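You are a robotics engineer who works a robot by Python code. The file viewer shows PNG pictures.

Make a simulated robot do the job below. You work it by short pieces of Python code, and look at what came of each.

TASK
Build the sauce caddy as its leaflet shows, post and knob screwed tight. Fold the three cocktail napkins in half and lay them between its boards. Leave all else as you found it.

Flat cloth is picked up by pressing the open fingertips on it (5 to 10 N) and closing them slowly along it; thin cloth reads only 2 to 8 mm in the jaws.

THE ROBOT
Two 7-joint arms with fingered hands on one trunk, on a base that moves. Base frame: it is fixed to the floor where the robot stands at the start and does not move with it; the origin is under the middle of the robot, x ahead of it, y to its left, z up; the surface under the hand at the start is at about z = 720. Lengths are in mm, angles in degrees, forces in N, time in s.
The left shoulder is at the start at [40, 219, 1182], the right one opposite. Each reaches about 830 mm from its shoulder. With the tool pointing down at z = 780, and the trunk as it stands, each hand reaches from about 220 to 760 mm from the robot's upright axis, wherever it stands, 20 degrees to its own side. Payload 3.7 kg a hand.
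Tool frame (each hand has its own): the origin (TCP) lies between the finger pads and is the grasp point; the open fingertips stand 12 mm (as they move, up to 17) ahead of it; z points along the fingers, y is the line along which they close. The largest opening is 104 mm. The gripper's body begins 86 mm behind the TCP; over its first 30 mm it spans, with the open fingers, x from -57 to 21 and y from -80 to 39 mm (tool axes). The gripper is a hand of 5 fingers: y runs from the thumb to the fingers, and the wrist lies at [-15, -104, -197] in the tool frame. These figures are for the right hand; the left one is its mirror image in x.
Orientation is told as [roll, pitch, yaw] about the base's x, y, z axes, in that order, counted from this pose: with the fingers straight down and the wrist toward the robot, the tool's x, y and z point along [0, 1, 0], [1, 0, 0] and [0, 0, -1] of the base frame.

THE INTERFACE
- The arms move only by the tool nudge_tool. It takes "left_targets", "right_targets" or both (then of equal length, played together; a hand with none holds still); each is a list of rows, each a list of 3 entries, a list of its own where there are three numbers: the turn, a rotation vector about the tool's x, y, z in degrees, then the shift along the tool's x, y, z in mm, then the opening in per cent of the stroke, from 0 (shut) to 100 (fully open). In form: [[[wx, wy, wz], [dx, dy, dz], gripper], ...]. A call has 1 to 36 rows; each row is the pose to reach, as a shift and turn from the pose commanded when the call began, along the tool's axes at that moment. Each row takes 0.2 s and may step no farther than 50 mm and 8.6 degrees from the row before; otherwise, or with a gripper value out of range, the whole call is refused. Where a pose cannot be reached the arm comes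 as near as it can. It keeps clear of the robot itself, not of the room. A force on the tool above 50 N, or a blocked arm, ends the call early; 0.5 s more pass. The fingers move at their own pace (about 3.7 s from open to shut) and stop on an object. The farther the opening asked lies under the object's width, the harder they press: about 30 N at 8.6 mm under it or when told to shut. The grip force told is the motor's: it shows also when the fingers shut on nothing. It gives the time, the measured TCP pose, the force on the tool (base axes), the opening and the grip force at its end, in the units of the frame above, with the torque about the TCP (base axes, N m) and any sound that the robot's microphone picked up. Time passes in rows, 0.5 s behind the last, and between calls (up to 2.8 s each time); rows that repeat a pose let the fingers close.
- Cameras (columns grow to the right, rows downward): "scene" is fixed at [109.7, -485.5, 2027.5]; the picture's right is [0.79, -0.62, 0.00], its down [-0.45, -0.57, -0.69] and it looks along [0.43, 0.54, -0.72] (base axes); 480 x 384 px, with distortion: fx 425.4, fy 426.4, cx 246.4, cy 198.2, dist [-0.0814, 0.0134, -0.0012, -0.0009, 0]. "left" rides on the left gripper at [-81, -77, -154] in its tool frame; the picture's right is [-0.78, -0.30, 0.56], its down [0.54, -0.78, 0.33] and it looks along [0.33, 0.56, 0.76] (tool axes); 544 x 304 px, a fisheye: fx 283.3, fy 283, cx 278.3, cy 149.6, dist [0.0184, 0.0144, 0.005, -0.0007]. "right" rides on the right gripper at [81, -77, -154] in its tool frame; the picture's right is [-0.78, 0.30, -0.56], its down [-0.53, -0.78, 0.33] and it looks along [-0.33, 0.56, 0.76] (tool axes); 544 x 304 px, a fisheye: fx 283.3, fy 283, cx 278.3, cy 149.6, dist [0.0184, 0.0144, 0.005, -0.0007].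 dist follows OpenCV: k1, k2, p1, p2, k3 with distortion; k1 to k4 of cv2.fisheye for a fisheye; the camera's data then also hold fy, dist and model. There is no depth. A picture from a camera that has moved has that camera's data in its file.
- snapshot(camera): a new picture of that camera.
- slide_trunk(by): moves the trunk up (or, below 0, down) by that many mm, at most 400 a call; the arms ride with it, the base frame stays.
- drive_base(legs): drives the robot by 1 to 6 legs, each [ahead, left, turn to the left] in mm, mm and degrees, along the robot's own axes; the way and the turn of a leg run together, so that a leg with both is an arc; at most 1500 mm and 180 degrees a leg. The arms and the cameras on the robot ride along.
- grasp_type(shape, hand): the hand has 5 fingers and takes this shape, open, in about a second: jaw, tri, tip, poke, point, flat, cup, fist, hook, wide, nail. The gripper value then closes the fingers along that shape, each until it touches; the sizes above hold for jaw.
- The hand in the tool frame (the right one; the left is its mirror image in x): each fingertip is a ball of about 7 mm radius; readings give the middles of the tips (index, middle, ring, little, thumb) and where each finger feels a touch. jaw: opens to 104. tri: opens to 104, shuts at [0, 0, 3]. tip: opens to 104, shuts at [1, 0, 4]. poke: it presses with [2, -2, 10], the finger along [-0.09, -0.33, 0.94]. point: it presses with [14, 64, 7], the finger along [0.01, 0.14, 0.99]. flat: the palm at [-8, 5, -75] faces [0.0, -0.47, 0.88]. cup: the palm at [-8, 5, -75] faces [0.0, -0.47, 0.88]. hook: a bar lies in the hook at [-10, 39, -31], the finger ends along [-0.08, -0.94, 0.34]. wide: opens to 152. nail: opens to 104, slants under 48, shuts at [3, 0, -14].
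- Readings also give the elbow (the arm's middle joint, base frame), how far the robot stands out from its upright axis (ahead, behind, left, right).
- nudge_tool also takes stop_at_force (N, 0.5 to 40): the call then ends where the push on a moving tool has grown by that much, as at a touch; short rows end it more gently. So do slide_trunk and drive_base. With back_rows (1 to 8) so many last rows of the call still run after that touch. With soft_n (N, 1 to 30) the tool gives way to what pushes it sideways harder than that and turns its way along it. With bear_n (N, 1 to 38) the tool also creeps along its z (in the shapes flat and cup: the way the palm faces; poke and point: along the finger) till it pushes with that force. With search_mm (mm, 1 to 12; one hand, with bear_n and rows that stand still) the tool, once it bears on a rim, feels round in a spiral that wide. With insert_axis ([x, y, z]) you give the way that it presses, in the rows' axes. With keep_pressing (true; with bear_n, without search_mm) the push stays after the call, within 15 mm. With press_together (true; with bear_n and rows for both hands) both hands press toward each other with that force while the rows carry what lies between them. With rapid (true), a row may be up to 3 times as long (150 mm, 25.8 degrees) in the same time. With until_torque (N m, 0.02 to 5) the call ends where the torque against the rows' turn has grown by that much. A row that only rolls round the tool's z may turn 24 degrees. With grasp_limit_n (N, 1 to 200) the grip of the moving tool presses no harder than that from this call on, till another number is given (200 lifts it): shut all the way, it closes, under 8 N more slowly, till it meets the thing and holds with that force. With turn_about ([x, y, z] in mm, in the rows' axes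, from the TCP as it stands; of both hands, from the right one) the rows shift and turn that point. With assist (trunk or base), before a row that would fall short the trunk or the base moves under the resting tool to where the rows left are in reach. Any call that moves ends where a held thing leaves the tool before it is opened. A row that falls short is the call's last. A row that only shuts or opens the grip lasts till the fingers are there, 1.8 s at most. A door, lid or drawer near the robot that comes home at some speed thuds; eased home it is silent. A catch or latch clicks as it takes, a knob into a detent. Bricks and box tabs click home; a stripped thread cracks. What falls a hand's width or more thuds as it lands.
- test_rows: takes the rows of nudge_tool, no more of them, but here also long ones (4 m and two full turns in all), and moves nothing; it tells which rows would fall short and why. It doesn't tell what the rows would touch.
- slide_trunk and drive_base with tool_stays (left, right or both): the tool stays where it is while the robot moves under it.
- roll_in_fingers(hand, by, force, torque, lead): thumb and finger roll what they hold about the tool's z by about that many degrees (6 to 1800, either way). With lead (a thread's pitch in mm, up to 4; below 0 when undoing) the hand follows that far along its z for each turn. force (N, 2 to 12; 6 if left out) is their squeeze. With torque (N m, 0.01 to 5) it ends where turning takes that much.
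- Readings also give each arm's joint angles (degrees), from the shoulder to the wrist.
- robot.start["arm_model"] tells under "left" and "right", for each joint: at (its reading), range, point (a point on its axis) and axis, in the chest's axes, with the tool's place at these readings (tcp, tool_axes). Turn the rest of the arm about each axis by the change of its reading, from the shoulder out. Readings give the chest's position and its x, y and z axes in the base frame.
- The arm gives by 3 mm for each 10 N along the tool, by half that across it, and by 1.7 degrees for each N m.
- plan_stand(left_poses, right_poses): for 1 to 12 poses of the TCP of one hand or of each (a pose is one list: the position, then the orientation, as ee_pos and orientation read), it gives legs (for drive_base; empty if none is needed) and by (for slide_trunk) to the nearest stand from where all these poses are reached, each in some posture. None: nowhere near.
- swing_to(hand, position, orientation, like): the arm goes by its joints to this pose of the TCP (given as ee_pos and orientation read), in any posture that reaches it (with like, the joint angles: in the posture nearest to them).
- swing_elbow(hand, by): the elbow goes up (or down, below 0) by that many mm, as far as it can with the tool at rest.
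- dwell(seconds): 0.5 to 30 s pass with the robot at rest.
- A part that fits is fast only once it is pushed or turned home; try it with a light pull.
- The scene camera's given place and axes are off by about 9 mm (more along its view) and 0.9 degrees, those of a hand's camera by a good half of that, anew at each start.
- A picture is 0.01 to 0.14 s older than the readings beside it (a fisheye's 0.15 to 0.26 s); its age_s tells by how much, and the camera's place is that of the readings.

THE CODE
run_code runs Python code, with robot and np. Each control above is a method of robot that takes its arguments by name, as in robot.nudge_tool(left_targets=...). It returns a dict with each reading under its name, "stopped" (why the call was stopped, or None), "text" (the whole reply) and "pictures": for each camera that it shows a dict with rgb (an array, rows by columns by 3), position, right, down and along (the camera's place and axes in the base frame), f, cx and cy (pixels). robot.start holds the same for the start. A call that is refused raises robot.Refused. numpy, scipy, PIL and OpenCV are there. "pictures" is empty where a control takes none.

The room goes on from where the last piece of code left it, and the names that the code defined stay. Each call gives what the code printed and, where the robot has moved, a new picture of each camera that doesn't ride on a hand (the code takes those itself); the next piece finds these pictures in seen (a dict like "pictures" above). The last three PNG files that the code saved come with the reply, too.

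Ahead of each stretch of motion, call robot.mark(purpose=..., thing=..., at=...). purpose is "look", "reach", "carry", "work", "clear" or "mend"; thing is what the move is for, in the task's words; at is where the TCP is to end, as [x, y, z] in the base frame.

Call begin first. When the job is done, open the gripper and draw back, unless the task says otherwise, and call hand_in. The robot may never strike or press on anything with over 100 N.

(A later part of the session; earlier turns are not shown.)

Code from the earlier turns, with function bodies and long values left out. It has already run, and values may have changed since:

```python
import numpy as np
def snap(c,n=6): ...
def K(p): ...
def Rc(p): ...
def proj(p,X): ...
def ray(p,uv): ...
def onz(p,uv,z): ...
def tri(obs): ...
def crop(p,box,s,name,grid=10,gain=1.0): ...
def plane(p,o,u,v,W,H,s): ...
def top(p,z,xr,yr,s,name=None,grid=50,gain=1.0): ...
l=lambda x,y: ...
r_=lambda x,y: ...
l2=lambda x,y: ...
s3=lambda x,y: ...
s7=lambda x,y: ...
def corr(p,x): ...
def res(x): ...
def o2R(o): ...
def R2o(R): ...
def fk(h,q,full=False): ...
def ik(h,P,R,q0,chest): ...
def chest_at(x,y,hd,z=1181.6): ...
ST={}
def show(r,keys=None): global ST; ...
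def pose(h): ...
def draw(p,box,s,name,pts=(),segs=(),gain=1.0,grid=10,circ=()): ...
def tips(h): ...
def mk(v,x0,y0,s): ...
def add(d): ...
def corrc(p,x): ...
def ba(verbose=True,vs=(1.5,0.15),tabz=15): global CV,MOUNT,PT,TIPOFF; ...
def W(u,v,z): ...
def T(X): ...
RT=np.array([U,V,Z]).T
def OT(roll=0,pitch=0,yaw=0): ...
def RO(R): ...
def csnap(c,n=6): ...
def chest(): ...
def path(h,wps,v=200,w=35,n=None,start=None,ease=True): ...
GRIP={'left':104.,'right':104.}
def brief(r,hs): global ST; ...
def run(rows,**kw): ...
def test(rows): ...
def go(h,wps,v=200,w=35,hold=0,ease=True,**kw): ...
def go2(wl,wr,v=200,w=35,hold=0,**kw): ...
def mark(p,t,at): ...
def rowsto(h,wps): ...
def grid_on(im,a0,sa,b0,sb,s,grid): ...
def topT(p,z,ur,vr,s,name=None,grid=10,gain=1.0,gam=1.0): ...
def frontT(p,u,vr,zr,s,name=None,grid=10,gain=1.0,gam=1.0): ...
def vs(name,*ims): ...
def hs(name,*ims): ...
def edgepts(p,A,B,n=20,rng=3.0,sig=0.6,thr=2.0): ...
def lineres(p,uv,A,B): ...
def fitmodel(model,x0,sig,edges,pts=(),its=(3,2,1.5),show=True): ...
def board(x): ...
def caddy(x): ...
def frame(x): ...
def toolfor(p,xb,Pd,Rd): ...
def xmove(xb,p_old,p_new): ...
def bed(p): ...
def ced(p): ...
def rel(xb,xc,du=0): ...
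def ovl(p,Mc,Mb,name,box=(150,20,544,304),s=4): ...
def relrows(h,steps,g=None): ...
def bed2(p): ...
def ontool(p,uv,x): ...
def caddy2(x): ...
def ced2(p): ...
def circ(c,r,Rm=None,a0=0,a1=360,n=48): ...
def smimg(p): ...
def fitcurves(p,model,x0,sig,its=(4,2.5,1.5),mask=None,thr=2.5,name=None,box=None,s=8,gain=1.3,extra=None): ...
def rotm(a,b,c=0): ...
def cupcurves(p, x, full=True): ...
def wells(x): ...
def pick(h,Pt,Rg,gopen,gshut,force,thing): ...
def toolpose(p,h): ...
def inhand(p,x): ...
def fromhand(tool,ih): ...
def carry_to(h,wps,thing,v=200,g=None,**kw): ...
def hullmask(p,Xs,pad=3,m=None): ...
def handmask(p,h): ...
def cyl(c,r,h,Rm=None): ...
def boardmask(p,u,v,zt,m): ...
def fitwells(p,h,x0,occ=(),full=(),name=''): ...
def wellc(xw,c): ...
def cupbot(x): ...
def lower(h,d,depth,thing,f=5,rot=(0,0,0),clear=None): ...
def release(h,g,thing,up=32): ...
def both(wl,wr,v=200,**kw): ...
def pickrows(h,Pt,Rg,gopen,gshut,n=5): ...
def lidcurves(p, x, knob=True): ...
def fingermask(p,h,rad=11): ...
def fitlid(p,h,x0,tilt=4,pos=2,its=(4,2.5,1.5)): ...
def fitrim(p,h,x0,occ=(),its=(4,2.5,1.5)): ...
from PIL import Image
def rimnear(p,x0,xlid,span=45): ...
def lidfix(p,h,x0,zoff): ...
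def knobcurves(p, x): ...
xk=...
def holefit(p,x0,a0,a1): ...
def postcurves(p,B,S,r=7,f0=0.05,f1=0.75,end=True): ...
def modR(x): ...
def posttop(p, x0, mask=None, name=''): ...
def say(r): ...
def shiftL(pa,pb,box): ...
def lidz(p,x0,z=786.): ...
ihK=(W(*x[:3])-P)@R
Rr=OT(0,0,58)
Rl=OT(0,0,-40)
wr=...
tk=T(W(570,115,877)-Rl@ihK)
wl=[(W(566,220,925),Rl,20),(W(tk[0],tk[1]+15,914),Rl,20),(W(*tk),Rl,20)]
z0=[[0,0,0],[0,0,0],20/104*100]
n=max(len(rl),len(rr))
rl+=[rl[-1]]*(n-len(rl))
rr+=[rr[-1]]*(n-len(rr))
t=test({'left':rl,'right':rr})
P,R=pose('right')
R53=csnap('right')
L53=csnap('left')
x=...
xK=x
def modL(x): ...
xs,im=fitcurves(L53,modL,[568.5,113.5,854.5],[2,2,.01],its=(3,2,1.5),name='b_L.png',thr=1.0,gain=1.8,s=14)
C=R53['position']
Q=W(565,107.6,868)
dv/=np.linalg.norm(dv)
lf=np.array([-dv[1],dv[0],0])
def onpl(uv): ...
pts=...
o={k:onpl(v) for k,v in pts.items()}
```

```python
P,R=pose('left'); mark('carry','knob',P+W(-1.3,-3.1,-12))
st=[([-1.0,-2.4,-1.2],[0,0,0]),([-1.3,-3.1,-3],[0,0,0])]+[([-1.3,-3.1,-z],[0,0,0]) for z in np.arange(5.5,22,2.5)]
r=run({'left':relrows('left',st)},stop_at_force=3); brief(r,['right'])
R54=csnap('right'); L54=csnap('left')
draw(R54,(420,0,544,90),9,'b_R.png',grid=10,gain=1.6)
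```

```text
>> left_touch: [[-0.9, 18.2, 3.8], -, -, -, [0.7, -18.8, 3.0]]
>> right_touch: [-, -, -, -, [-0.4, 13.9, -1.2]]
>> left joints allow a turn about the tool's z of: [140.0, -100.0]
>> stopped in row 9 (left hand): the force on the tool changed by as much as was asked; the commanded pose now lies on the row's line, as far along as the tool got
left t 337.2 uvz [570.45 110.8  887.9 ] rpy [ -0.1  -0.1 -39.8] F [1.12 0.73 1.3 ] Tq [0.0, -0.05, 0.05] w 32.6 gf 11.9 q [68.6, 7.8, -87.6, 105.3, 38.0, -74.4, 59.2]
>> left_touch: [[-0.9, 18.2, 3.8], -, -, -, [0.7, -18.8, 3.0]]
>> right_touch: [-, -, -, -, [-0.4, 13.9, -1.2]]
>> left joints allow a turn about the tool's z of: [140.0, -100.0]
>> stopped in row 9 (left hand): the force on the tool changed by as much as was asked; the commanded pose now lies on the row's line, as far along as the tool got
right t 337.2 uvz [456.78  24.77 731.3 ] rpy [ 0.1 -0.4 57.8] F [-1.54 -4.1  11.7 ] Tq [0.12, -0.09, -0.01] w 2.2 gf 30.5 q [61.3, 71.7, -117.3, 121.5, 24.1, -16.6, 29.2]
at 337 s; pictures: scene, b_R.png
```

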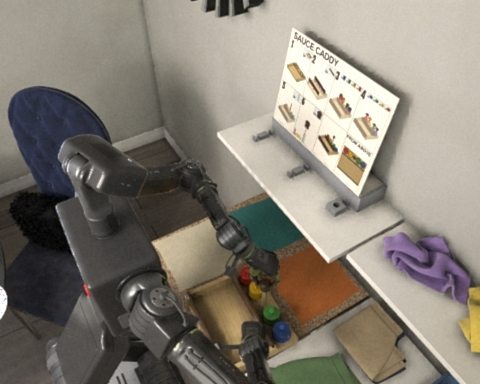

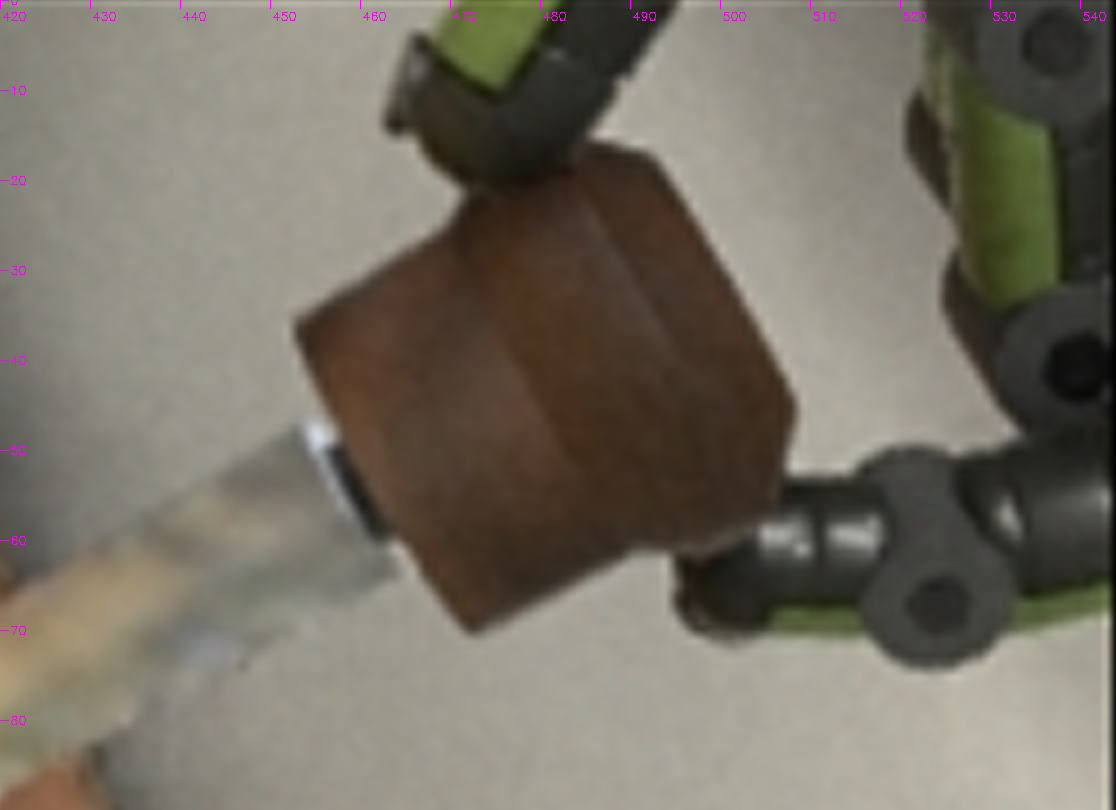

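```python
P,R=pose('left'); mark('work','knob',P+[0,0,-3])
r=robot.roll_in_fingers(hand='left',by=900,force=8,lead=1.7,torque=0.15); say(r); brief(r,['left','right'])
R55=csnap('right'); L55=csnap('left')
draw(R55,(420,0,544,90),9,'b_R.png',grid=10,gain=1.6)
```

```text
| time_s: 394.6
| fingers rolled: 898.0
| strokes: 29
>> right_touch: [-, -, -, -, [-0.1, 16.3, -0.1]]
>> fingers rolled: 898.0
>> strokes: 29
left t 394.6 uvz [570.55 111.62 884.9 ] rpy [  0.    0.1 -40. ] F [ 0.11 -0.09  0.1 ] Tq [0.0, 0.01, 0.01] w 40.3 gf 0.0 q [68.4, 7.8, -87.8, 105.1, 37.9, -74.2, 59.0]
right t 394.6 uvz [458.28  25.74 730.9 ] rpy [ 0.1 -0.7 57.8] F [ 0.69 -3.34 14.9 ] Tq [0.19, -0.1, -0.02] w 0.0 gf 30.7 q [60.8, 71.6, -116.7, 121.3, 23.8, -16.3, 29.3]
at 395 s; pictures: scene, b_R.png
```

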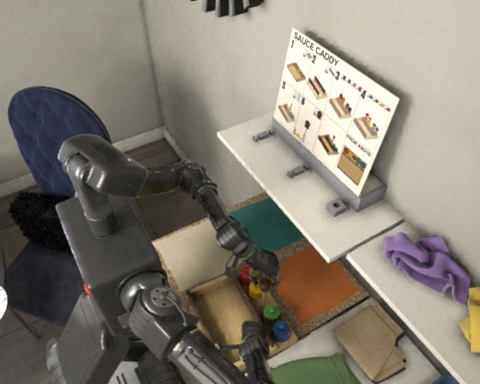

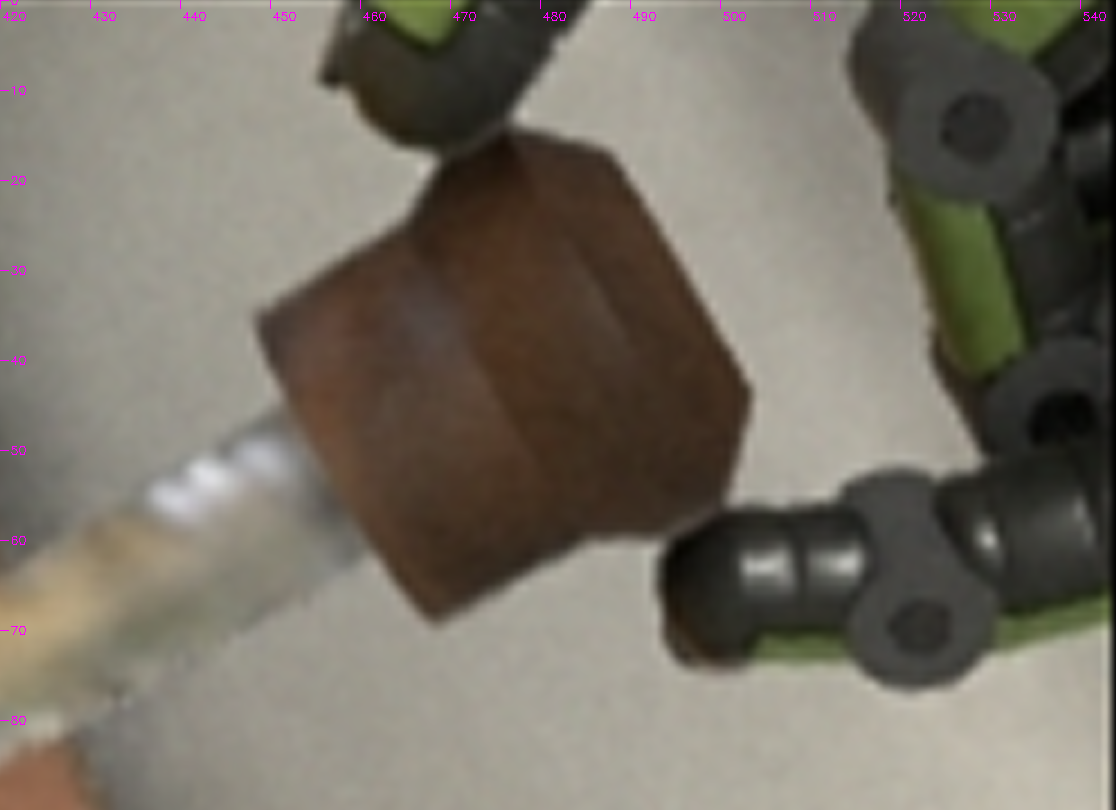

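```python
P,R=pose('left'); mark('work','knob',P+[0,0,-1])
r=robot.roll_in_fingers(hand='left',by=720,force=12,lead=1.5,torque=0.3); say(r); brief(r,['left','right'])
R56=csnap('right'); L56=csnap('left')
a=draw(R55,(430,0,530,80),7,None,grid=10,gain=1.6); b=draw(R56,(430,0,530,80),7,None,grid=10,gain=1.6); Image.fromarray(np.hstack([a,b])).save('b_R.png')
a=draw(L55,(230,120,420,300),4,None,grid=0,gain=1.6); b=draw(L56,(230,120,420,300),4,None,grid=0,gain=1.6); Image.fromarray(np.hstack([a,b])).save('b_L.png')
```

```text
| time_s: 499.0
| fingers rolled: 717.0
| strokes: 28
| stopped: it turns too hard, or the strokes slip, at about 0.03 N m
>> right_touch: [-, -, -, -, [1.8, 18.1, 0.4]]
>> fingers rolled: 717.0
>> strokes: 28
>> stopped: it turns too hard, or the strokes slip, at about 0.03 N m
left t 499.0 uvz [559.6   92.33 883.7 ] rpy [ -1.   -0.1 -23.2] F [ 0.02 -0.2   0.3 ] Tq [0.01, 0.03, 0.0] w 52.8 gf 0.1 q [66.3, 0.2, -88.4, 102.8, 31.1, -86.9, 76.8]
right t 499.0 uvz [458.73  27.91 729.5 ] rpy [ 0.2 -1.1 58.1] F [ 0.79  0.09 15.1 ] Tq [0.25, -0.1, 0.02] w 2.6 gf 29.7 q [59.6, 71.3, -115.8, 120.8, 23.9, -15.8, 28.9]
at 499 s; pictures: scene, b_R.png, b_L.png
```

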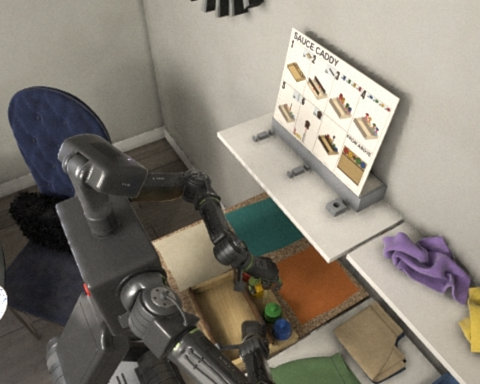

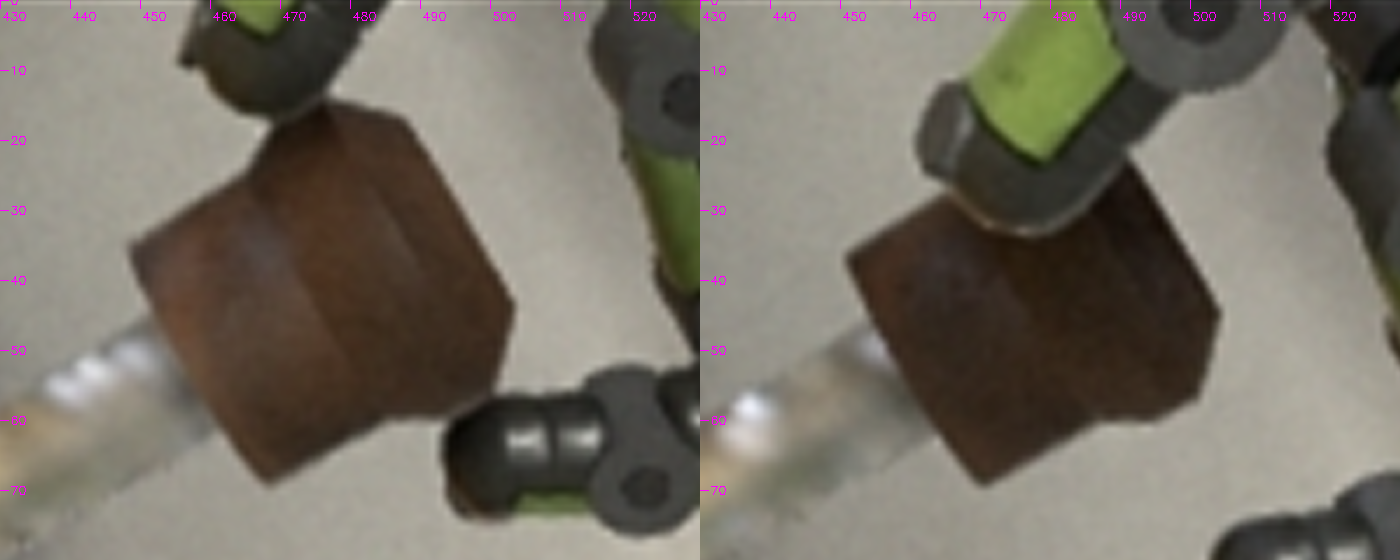

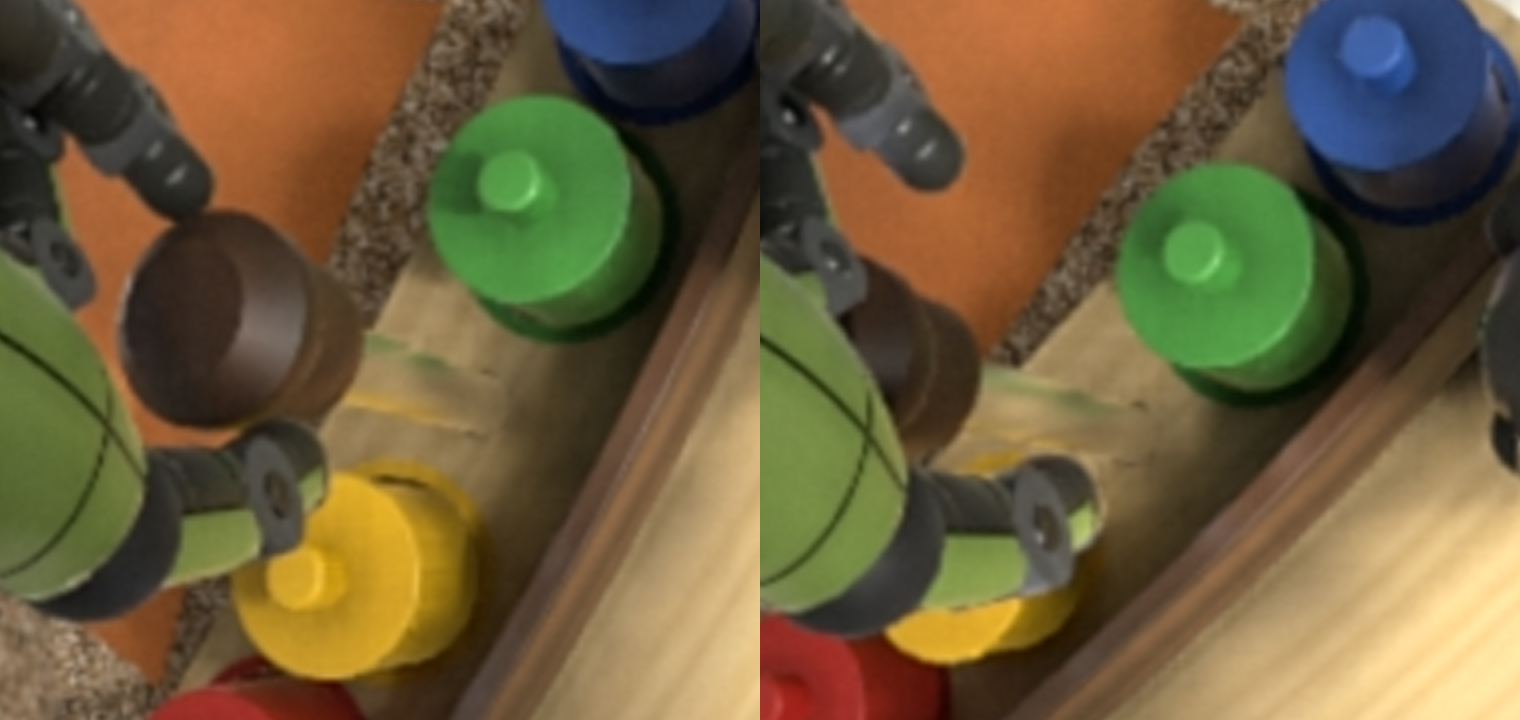

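```python
def side(p,pts,Q):
    C=p['position']; dv=Q-C; dv[2]=0; dv/=np.linalg.norm(dv); lf=np.array([-dv[1],dv[0],0]); out=[]
    for uv in pts:
        d=ray(p,uv)[0]; X=C+d*((Q-C)@dv)/(d@dv); out.append([(X-Q)@lf,X[2]])
    return np.array(out)
Q=W(565,106,868)
for nm,p,pts in [('R54',R54,[(452.7,36),(472.5,70.5)]),('R55',R55,[(448.3,35.4),(468.3,69.8)]),('R56',R56,[(450.8,37),(470.4,69.7)])]:
    o=side(p,pts,Q); print(nm,o.mean(0),o[0]-o[1],T(p['position']))
# height references in the same pictures: yellow lid knob top
ims=[draw(p,(340,10,440,100),6,None,grid=10,gain=1.5) for p in (R53,R55,R56)]; Image.fromarray(np.hstack(ims)).save('b_R.png')
for p in (L53,L55,L56):
    print([lidz(p,x0)[0] for x0 in ([573,165],[566,62],[563,-2])])
draw(R56,(0,0,544,304),2.5,'b_S.png',grid=0,gain=1.3); draw(L56,(0,0,544,304),2.5,'b_L.png',grid=0,gain=1.3)
```

```text
R54 [ -2.29 857.27] [31.11 -0.12] [344.64   3.2  888.21]
R55 [  0.05 855.02] [31.12 -0.12] [345.57   3.7  887.51]
R56 [  0.31 856.14] [29.7  -0.48] [345.61   4.08 886.12]
  fit n 32 of 58 med 0.36 x [573.29 165.69]
  fit n 41 of 58 med 0.43 x [564.23  60.32]
  fit n 51 of 58 med 0.31 x [560.97  -2.93]
[array([573.29, 165.69]), array([564.23,  60.32]), array([560.97,  -2.93])]
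  fit n 42 of 58 med 0.51 x [575.67 168.45]
  fit n 39 of 58 med 0.40 x [567.11  63.72]
  fit n 55 of 58 med 0.29 x [561.63   0.14]
[array([575.67, 168.45]), array([567.11,  63.72]), array([561.63,   0.14])]
  fit n 14 of 58 med 0.26 x [573.15 166.53]
  fit n 27 of 58 med 0.35 x [567.23  64.32]
  fit n 24 of 58 med 0.47 x [562.94   0.01]
[array([573.15, 166.53]), array([567.23,  64.32]), array([562.94,   0.01])]
at 499 s; pictures: b_R.png, b_S.png, b_L.png
```

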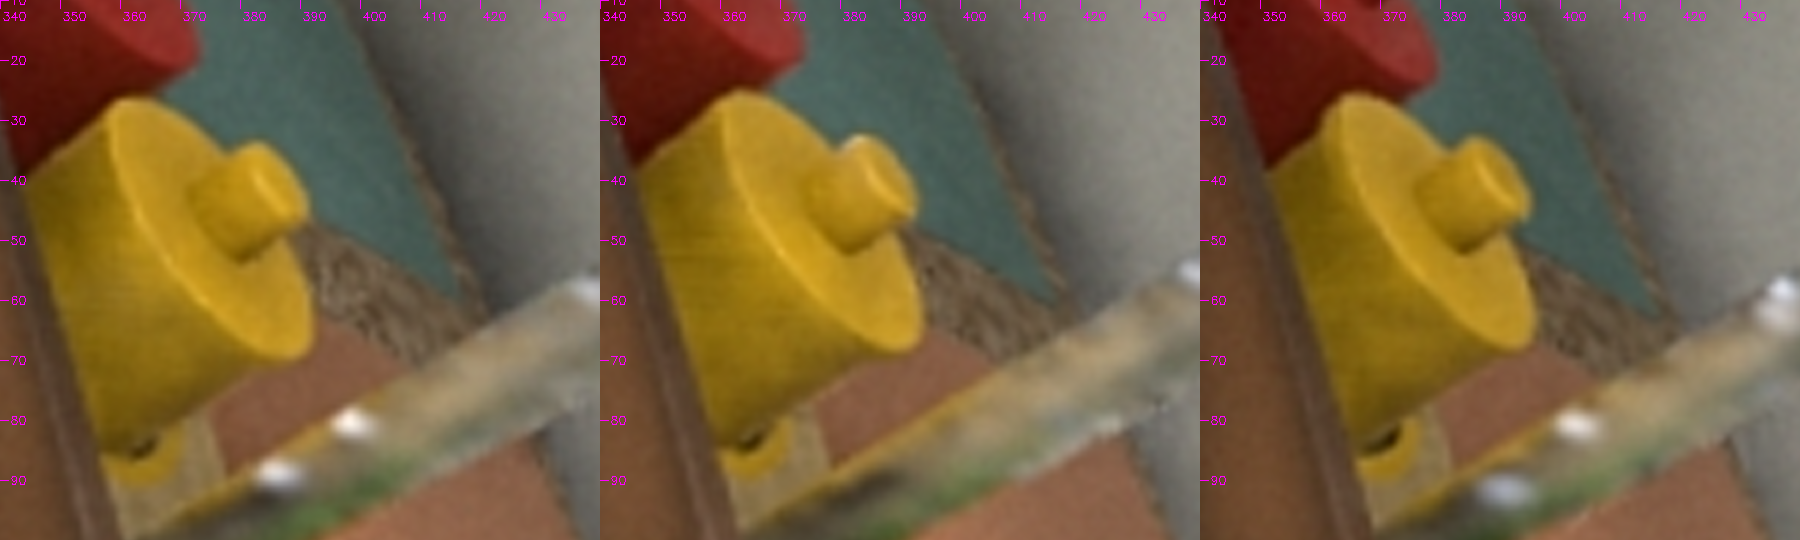

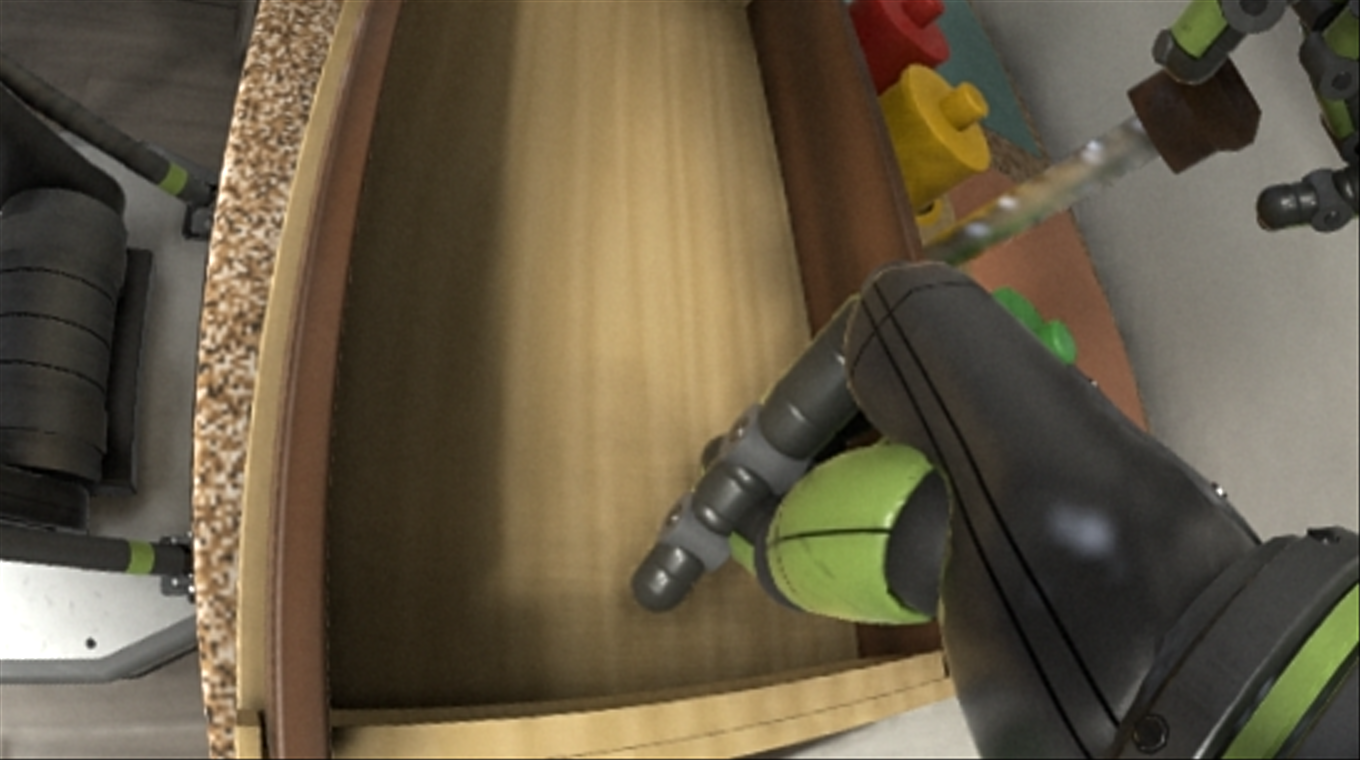

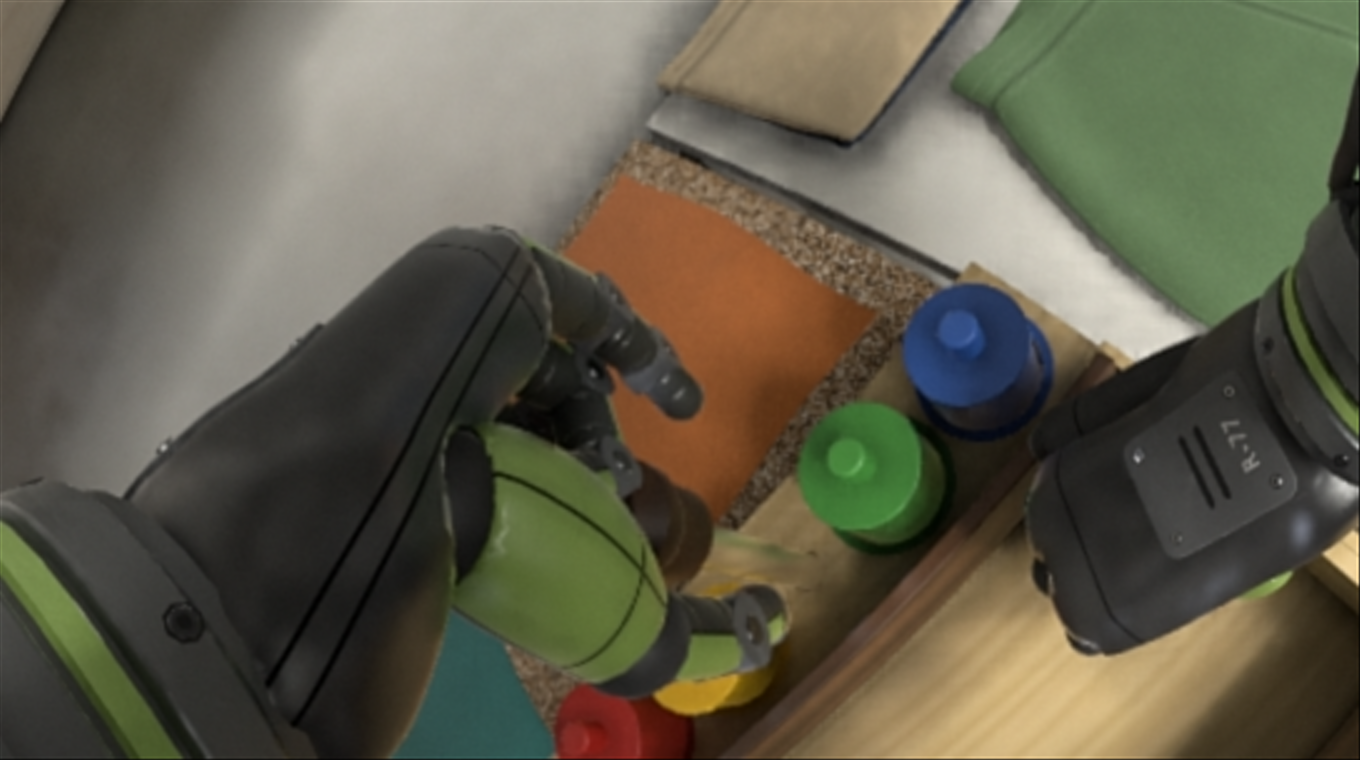

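```python
g0=T(onz(L56,(346.4,187.2),786).ravel()); b0=T(onz(L56,(386.4,138),786).ravel()); h0=T(onz(L56,(320,229),752.5).ravel()); print(g0,b0,h0)
g,i1=lidz(L56,g0[:2]); b,i2=lidz(L56,b0[:2]); e=(g-b)/np.linalg.norm(g-b); print('post',g+52*e,'yaw',np.degrees(np.arctan2(-e[0],e[1])))
g1=lidz(L55,[567,63.7])[0]; b1=lidz(L55,[561.6,0])[0]; e1=(g1-b1)/np.linalg.norm(g1-b1); print('before',g1+52*e1,np.degrees(np.arctan2(-e1[0],e1[1])))
c=g+52*e
x,im=fitcurves(L56,lambda x:knobcurves(L56,x)[:2],np.r_[c,857.5,xk[3:]],[2,2,.3,.01,.01,.01,.01,.01],its=(3,2,1.5),name='b_L.png',thr=1.0,gain=2.2,s=10,mask=fingermask(L56,'left'))
P,R=L56['tool']; print((W(*x[:3])-P)@R,L56['tips'])
```

```text
[570.9   66.27 786.  ] [568.71   4.85 786.  ] [578.37 122.28 752.5 ]
  fit n 47 of 58 med 0.42 x [574.14  67.14]
  fit n 55 of 58 med 0.20 x [569.72   4.07]
post [577.77 119.02] yaw -4.00446320505894
  fit n 39 of 58 med 0.41 x [567.09  63.71]
  fit n 54 of 58 med 0.30 x [561.63   0.15]
before [571.54 115.51] -4.910098181359122
  fit n 19 of 50 med 0.28 x [576.77 117.55 857.47  15.32  18.59  28.32  11.79  35.69]
[30.39  5.8  25.72] [[  0.5  33.    4.2]
 [  9.2  -4.2 -46.8]
 [ 25.6  -7.  -55.4]
 [ 35.5  -8.  -62.4]
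 [ -0.1 -34.1   3.4]]
at 499 s; pictures: b_L.png
```

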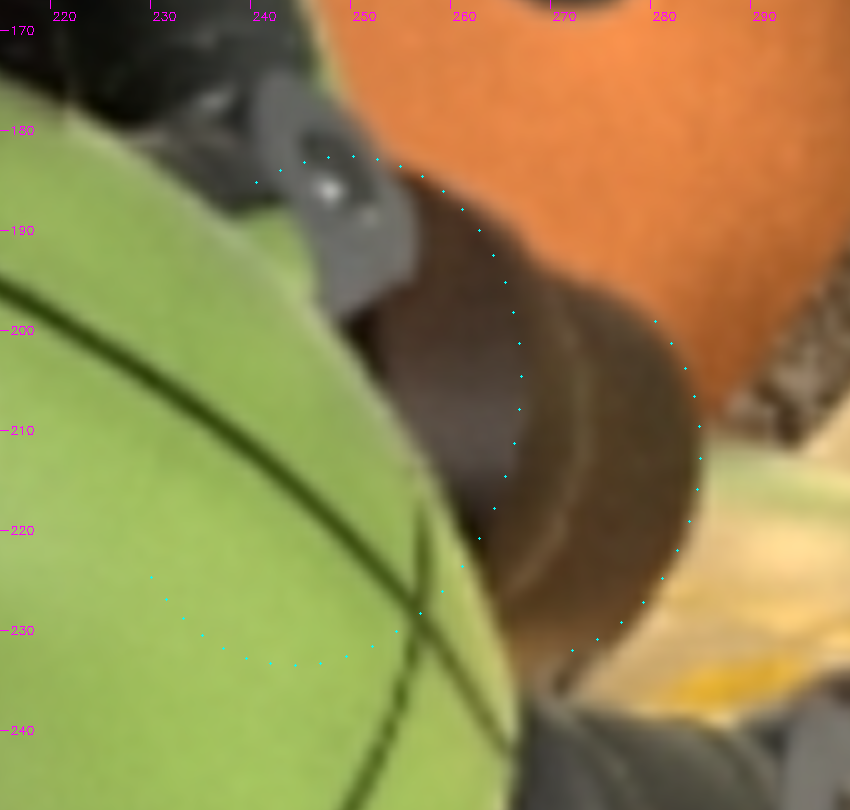

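```python
Rl=OT(0,0,-25); Pk=W(577.0,118.0,870.5)-Rl@np.array([0.5,-0.8,0])
mark('mend','knob',Pk)
r=robot.grasp_type(shape='tri',hand='left'); brief(r,['left']); GRIP['left']=104
rl=path('left',[(Pk+W(-3,-4,9),Rl,80),(Pk,Rl,46)],120)
t=test({'left':rl}); assert 'every row' in t['text']
r=run({'left':rl}); brief(r,['right'])
L57=csnap('left'); R57=csnap('right')
x,im=fitcurves(L57,lambda x:knobcurves(L57,x),np.r_[577,118,857.5,xk[3:]],[2,2,.5,.01,.01,.01,.01,.01],its=(3,2,1.5),name='b_L.png',thr=1.0,gain=2.2,s=10,mask=fingermask(L57,'left'))
P,R=L57['tool']; print((W(*x[:3])-P)@R,L57['tips'][[0,1,4]])
draw(R57,(420,0,544,90),8,'b_R.png',grid=10,gain=1.6)
```

```text
>> right_touch: [-, -, -, -, [1.8, 17.3, -0.9]]
left t 499.9 uvz [559.77  92.55 883.8 ] rpy [ -1.    0.  -23.5] F [ 0.01 -0.1   0.3 ] Tq [0.0, 0.01, 0.01] w 100.8 gf 0.0 q [66.3, 0.3, -88.4, 102.9, 31.3, -86.7, 76.6]
test: every row is in reach
left fingertips at the last pose, as now bent (base frame): [[633.0, 11.0, 867.0], [637.0, 30.0, 866.0], [594.0, 75.0, 925.0], [599.0, 85.0, 932.0], [537.0, 81.0, 868.0]]
>> right_touch: [[8.9, -19.4, -4.6], -, -, -, [0.5, 16.0, -2.2]]
>> left joints allow a turn about the tool's z of: [160.0, -90.0]
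left t 503.2 uvz [577.45 117.25 870.6 ] rpy [  0.    0.  -25.2] F [ 0.02 -0.2   0.3 ] Tq [0.01, 0.01, 0.02] w 45.4 gf 0.0 q [65.9, 5.1, -88.8, 103.5, 31.2, -82.7, 72.7]
>> right_touch: [[8.9, -19.4, -4.6], -, -, -, [0.5, 16.0, -2.2]]
>> left joints allow a turn about the tool's z of: [160.0, -90.0]
right t 503.2 uvz [457.22  26.22 729.9 ] rpy [ 0.2 -0.7 58.1] F [-0.96 -3.03 14.9 ] Tq [0.27, -0.09, 0.03] w 0.0 gf 29.5 q [60.0, 71.4, -116.2, 121.0, 24.4, -16.2, 28.5]
  fit n 39 of 76 med 0.18 x [577.76 118.12 857.44  15.32  18.59  28.32  11.79  35.69]
[ 0.92 -0.09 13.16] [[ -7.3  30.    4.1]
 [  9.5  30.5   4.3]
 [  0.3 -29.5   3.2]]
at 503 s; pictures: scene, b_L.png, b_R.png
```

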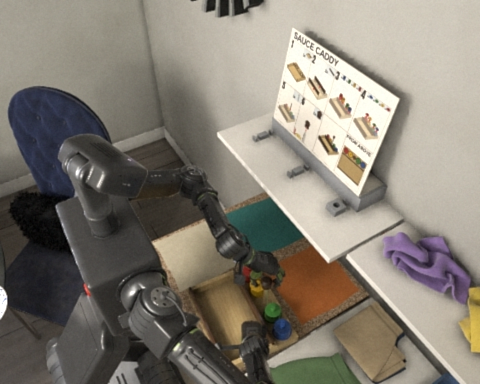

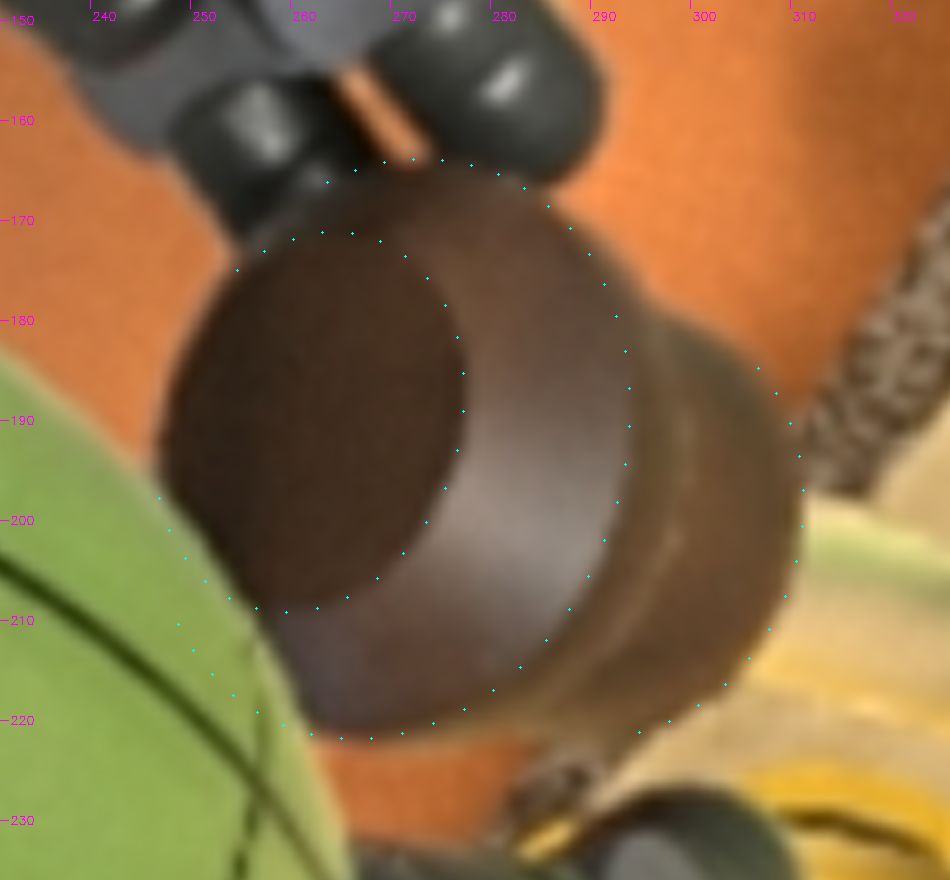

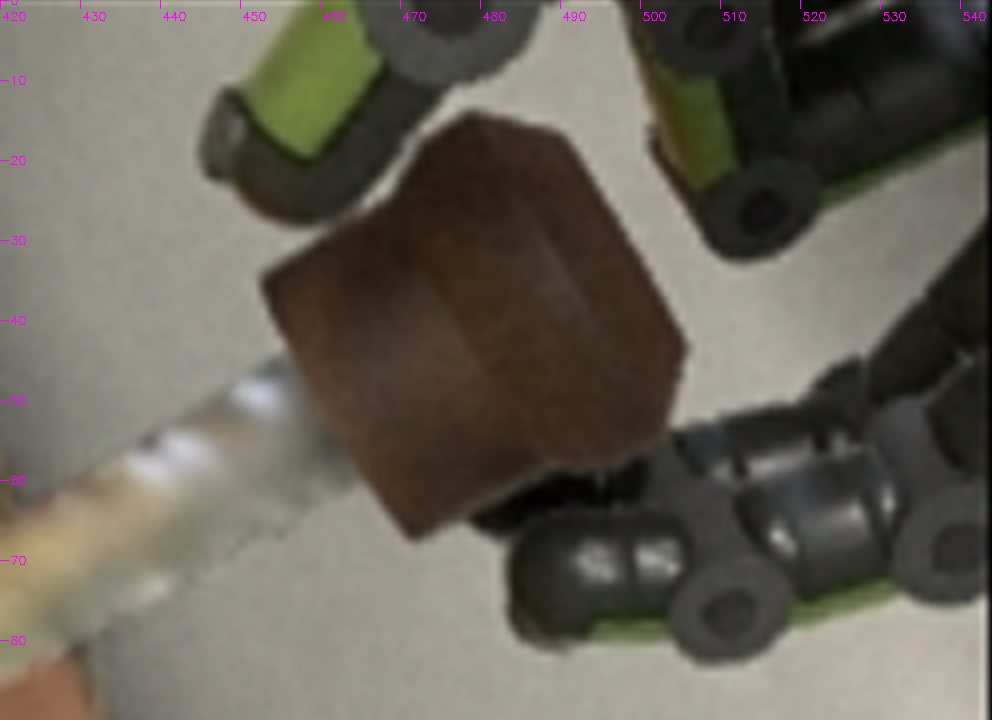

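```python
P,R=pose('left'); mark('work','knob',P)
g=10/104*100
r=run({'left':[[[0,0,0],[0,0,0],g]]*2},grasp_limit_n=20); say(r)
rows=[[[0,0,a],[0,0,0],g] for a in np.arange(2.5,26,2.5)]
r=run({'left':rows},until_torque=0.4,turn_about=[0.9,0,0]); say(r); brief(r,['right']); print(ST['left_fingertips'])
L58=csnap('left'); R58=csnap('right')
a=draw(R57,(400,0,544,100),5,None,grid=10,gain=1.6); b=draw(R58,(400,0,544,100),5,None,grid=10,gain=1.6); Image.fromarray(np.hstack([a,b])).save('b_R.png')
draw(L58,(220,120,420,300),5,'b_L.png',grid=0,gain=1.6)
```

```text
>> left_mean force: [1.13, -0.56, 0.43]
>> left_touch: [[-5.3, 15.6, 3.7], [5.8, 17.0, 3.1], -, -, [0.0, -15.2, -1.0]]
>> right_mean force: [-0.49, -1.94, 14.94]
>> right_touch: [[7.6, -19.2, -4.0], -, -, -, [1.4, 15.7, -2.6]]
>> left joints allow a turn about the tool's z of: [160.0, -90.0]
left t 504.7 uvz [578.02 117.52 869.6 ] rpy [  0.   -0.1 -25.2] F [ 1.72 -0.1   0.3 ] Tq [-0.05, -0.05, 0.02] w 24.6 gf 20.1 q [65.8, 5.2, -88.9, 103.5, 30.9, -82.6, 72.8]
| time_s: 504.7
| left joints allow a turn about the tool's z of: [160.0, -90.0]
>> left_touch: [[-6.3, 12.6, 2.2], [7.1, 15.6, 2.9], -, -, [-2.7, -14.2, -3.2]]
>> right_touch: [[9.2, -19.8, -3.9], -, -, -, [0.6, 12.8, -4.6]]
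>> left joints allow a turn about the tool's z of: [130.0, -110.0]
left t 507.6 uvz [576.73 116.56 869.7 ] rpy [  0.3  -0.2 -49.4] F [-0.98 -2.83  0.4 ] Tq [-0.05, -0.15, 0.29] w 23.7 gf 20.1 q [69.4, 10.8, -90.5, 103.0, 42.0, -64.0, 48.9]
| time_s: 507.6
| left joints allow a turn about the tool's z of: [130.0, -110.0]
>> left_touch: [[-6.3, 12.6, 2.2], [7.1, 15.6, 2.9], -, -, [-2.7, -14.2, -3.2]]
>> right_touch: [[9.2, -19.8, -3.9], -, -, -, [0.6, 12.8, -4.6]]
>> left joints allow a turn about the tool's z of: [130.0, -110.0]
right t 507.6 uvz [456.68  25.66 730.3 ] rpy [ 0.2 -0.8 58. ] F [-2.07 -3.86 16.6 ] Tq [0.21, -0.11, 0.03] w 0.0 gf 6.1 q [59.6, 71.6, -115.8, 120.9, 24.1, -16.1, 28.7]
[[-8.0, 17.3, 3.0], [8.8, 21.0, 3.9], [24.5, -4.4, -65.4], [36.7, -5.7, -69.9], [-4.0, -17.5, 1.6]]
at 508 s; pictures: scene, b_R.png, b_L.png
```

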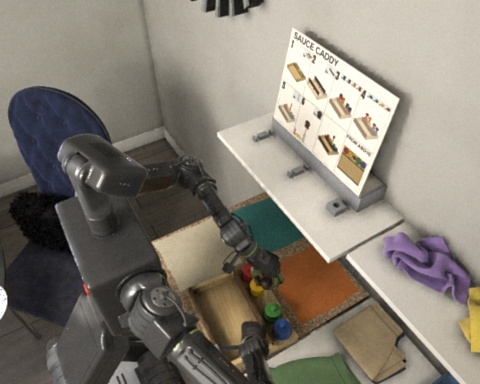

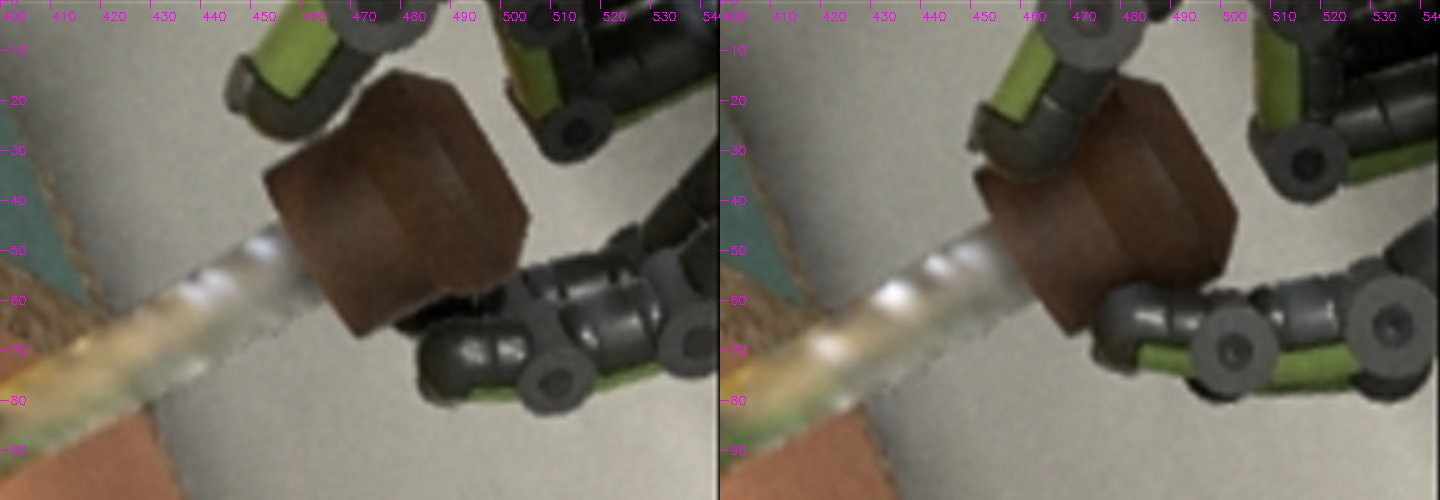

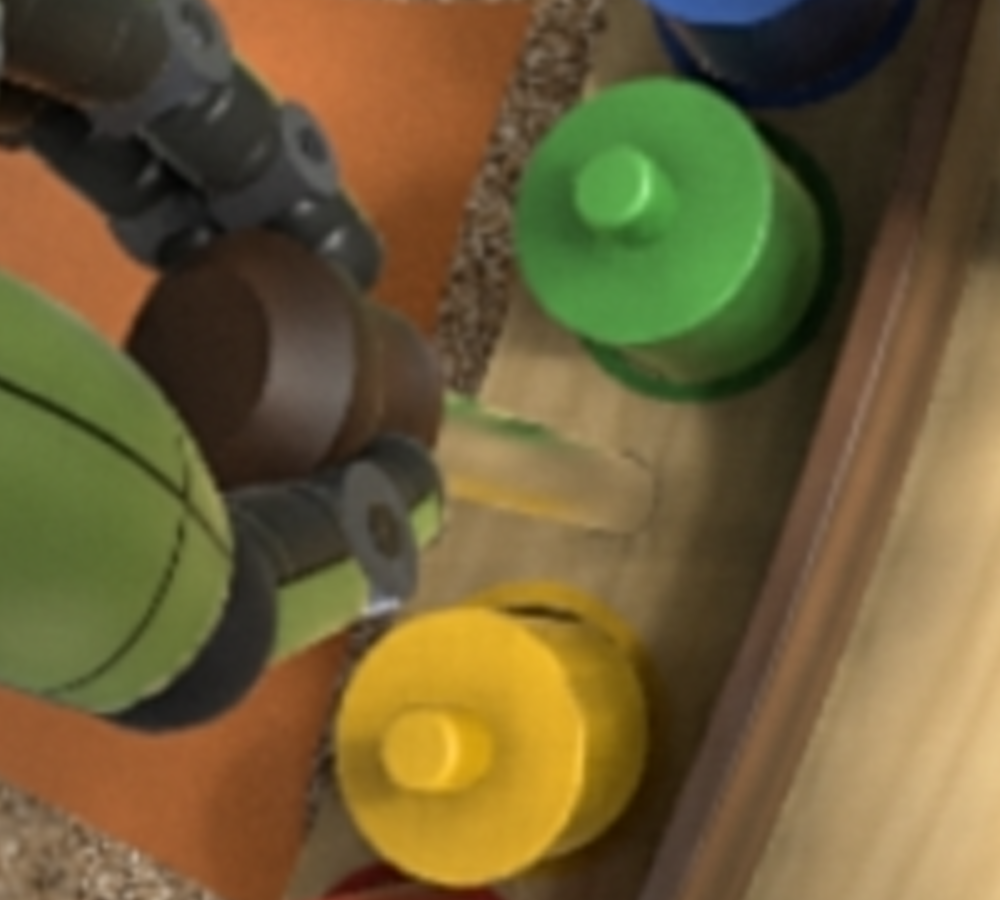

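```python
P,R=pose('left'); mark('work','knob',P)
rows=[[[0,0,a],[0,0,0],g] for a in list(np.arange(2.,17,2.))+[16,16]]
r=run({'left':rows},until_torque=0.2,turn_about=[0.9,0,0]); say(r); brief(r,['right']); print(ST['left_fingertips'])
L59=csnap('left'); R59=csnap('right')
a=draw(R58,(400,0,544,100),5,None,grid=10,gain=1.6); b=draw(R59,(400,0,544,100),5,None,grid=10,gain=1.6); Image.fromarray(np.hstack([a,b])).save('b_R.png')
draw(L59,(220,120,420,300),5,'b_L.png',grid=0,gain=1.6)
```

```text
>> left_mean force: [-9.98, -2.37, 0.48]
>> left_touch: [[-3.2, 8.9, 1.7], [7.0, 16.7, 3.7], -, -, [3.1, -12.0, -2.0]]
>> right_mean force: [0.29, -2.51, 13.88]
>> right_touch: [-, -, -, -, [-0.7, 14.4, -2.7]]
>> left joints allow a turn about the tool's z of: [110.0, -130.0]
left t 510.2 uvz [571.02 115.4  869.3 ] rpy [ -0.4  -0.3 -65.9] F [-9.76 -3.54  0.4 ] Tq [-0.11, -0.06, 0.15] w 22.4 gf 19.9 q [72.6, 12.7, -92.4, 100.2, 55.9, -52.7, 28.3]
| time_s: 510.2
| left joints allow a turn about the tool's z of: [110.0, -130.0]
>> left_mean force: [-9.98, -2.37, 0.48]
>> left_touch: [[-3.2, 8.9, 1.7], [7.0, 16.7, 3.7], -, -, [3.1, -12.0, -2.0]]
>> right_mean force: [0.29, -2.51, 13.88]
>> right_touch: [-, -, -, -, [-0.7, 14.4, -2.7]]
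>> left joints allow a turn about the tool's z of: [110.0, -130.0]
right t 510.2 uvz [456.57  25.75 730.4 ] rpy [ 0.1 -0.8 58. ] F [ 0.56 -2.25 14.2 ] Tq [0.18, -0.13, -0.02] w 0.0 gf 30.1 q [60.0, 71.7, -116.0, 121.2, 24.5, -16.3, 28.4]
[[-8.2, 12.3, 2.2], [7.1, 20.9, 3.7], [24.5, -4.4, -65.4], [36.7, -5.7, -69.9], [0.0, -14.3, 1.2]]
at 510 s; pictures: scene, b_R.png, b_L.png
```

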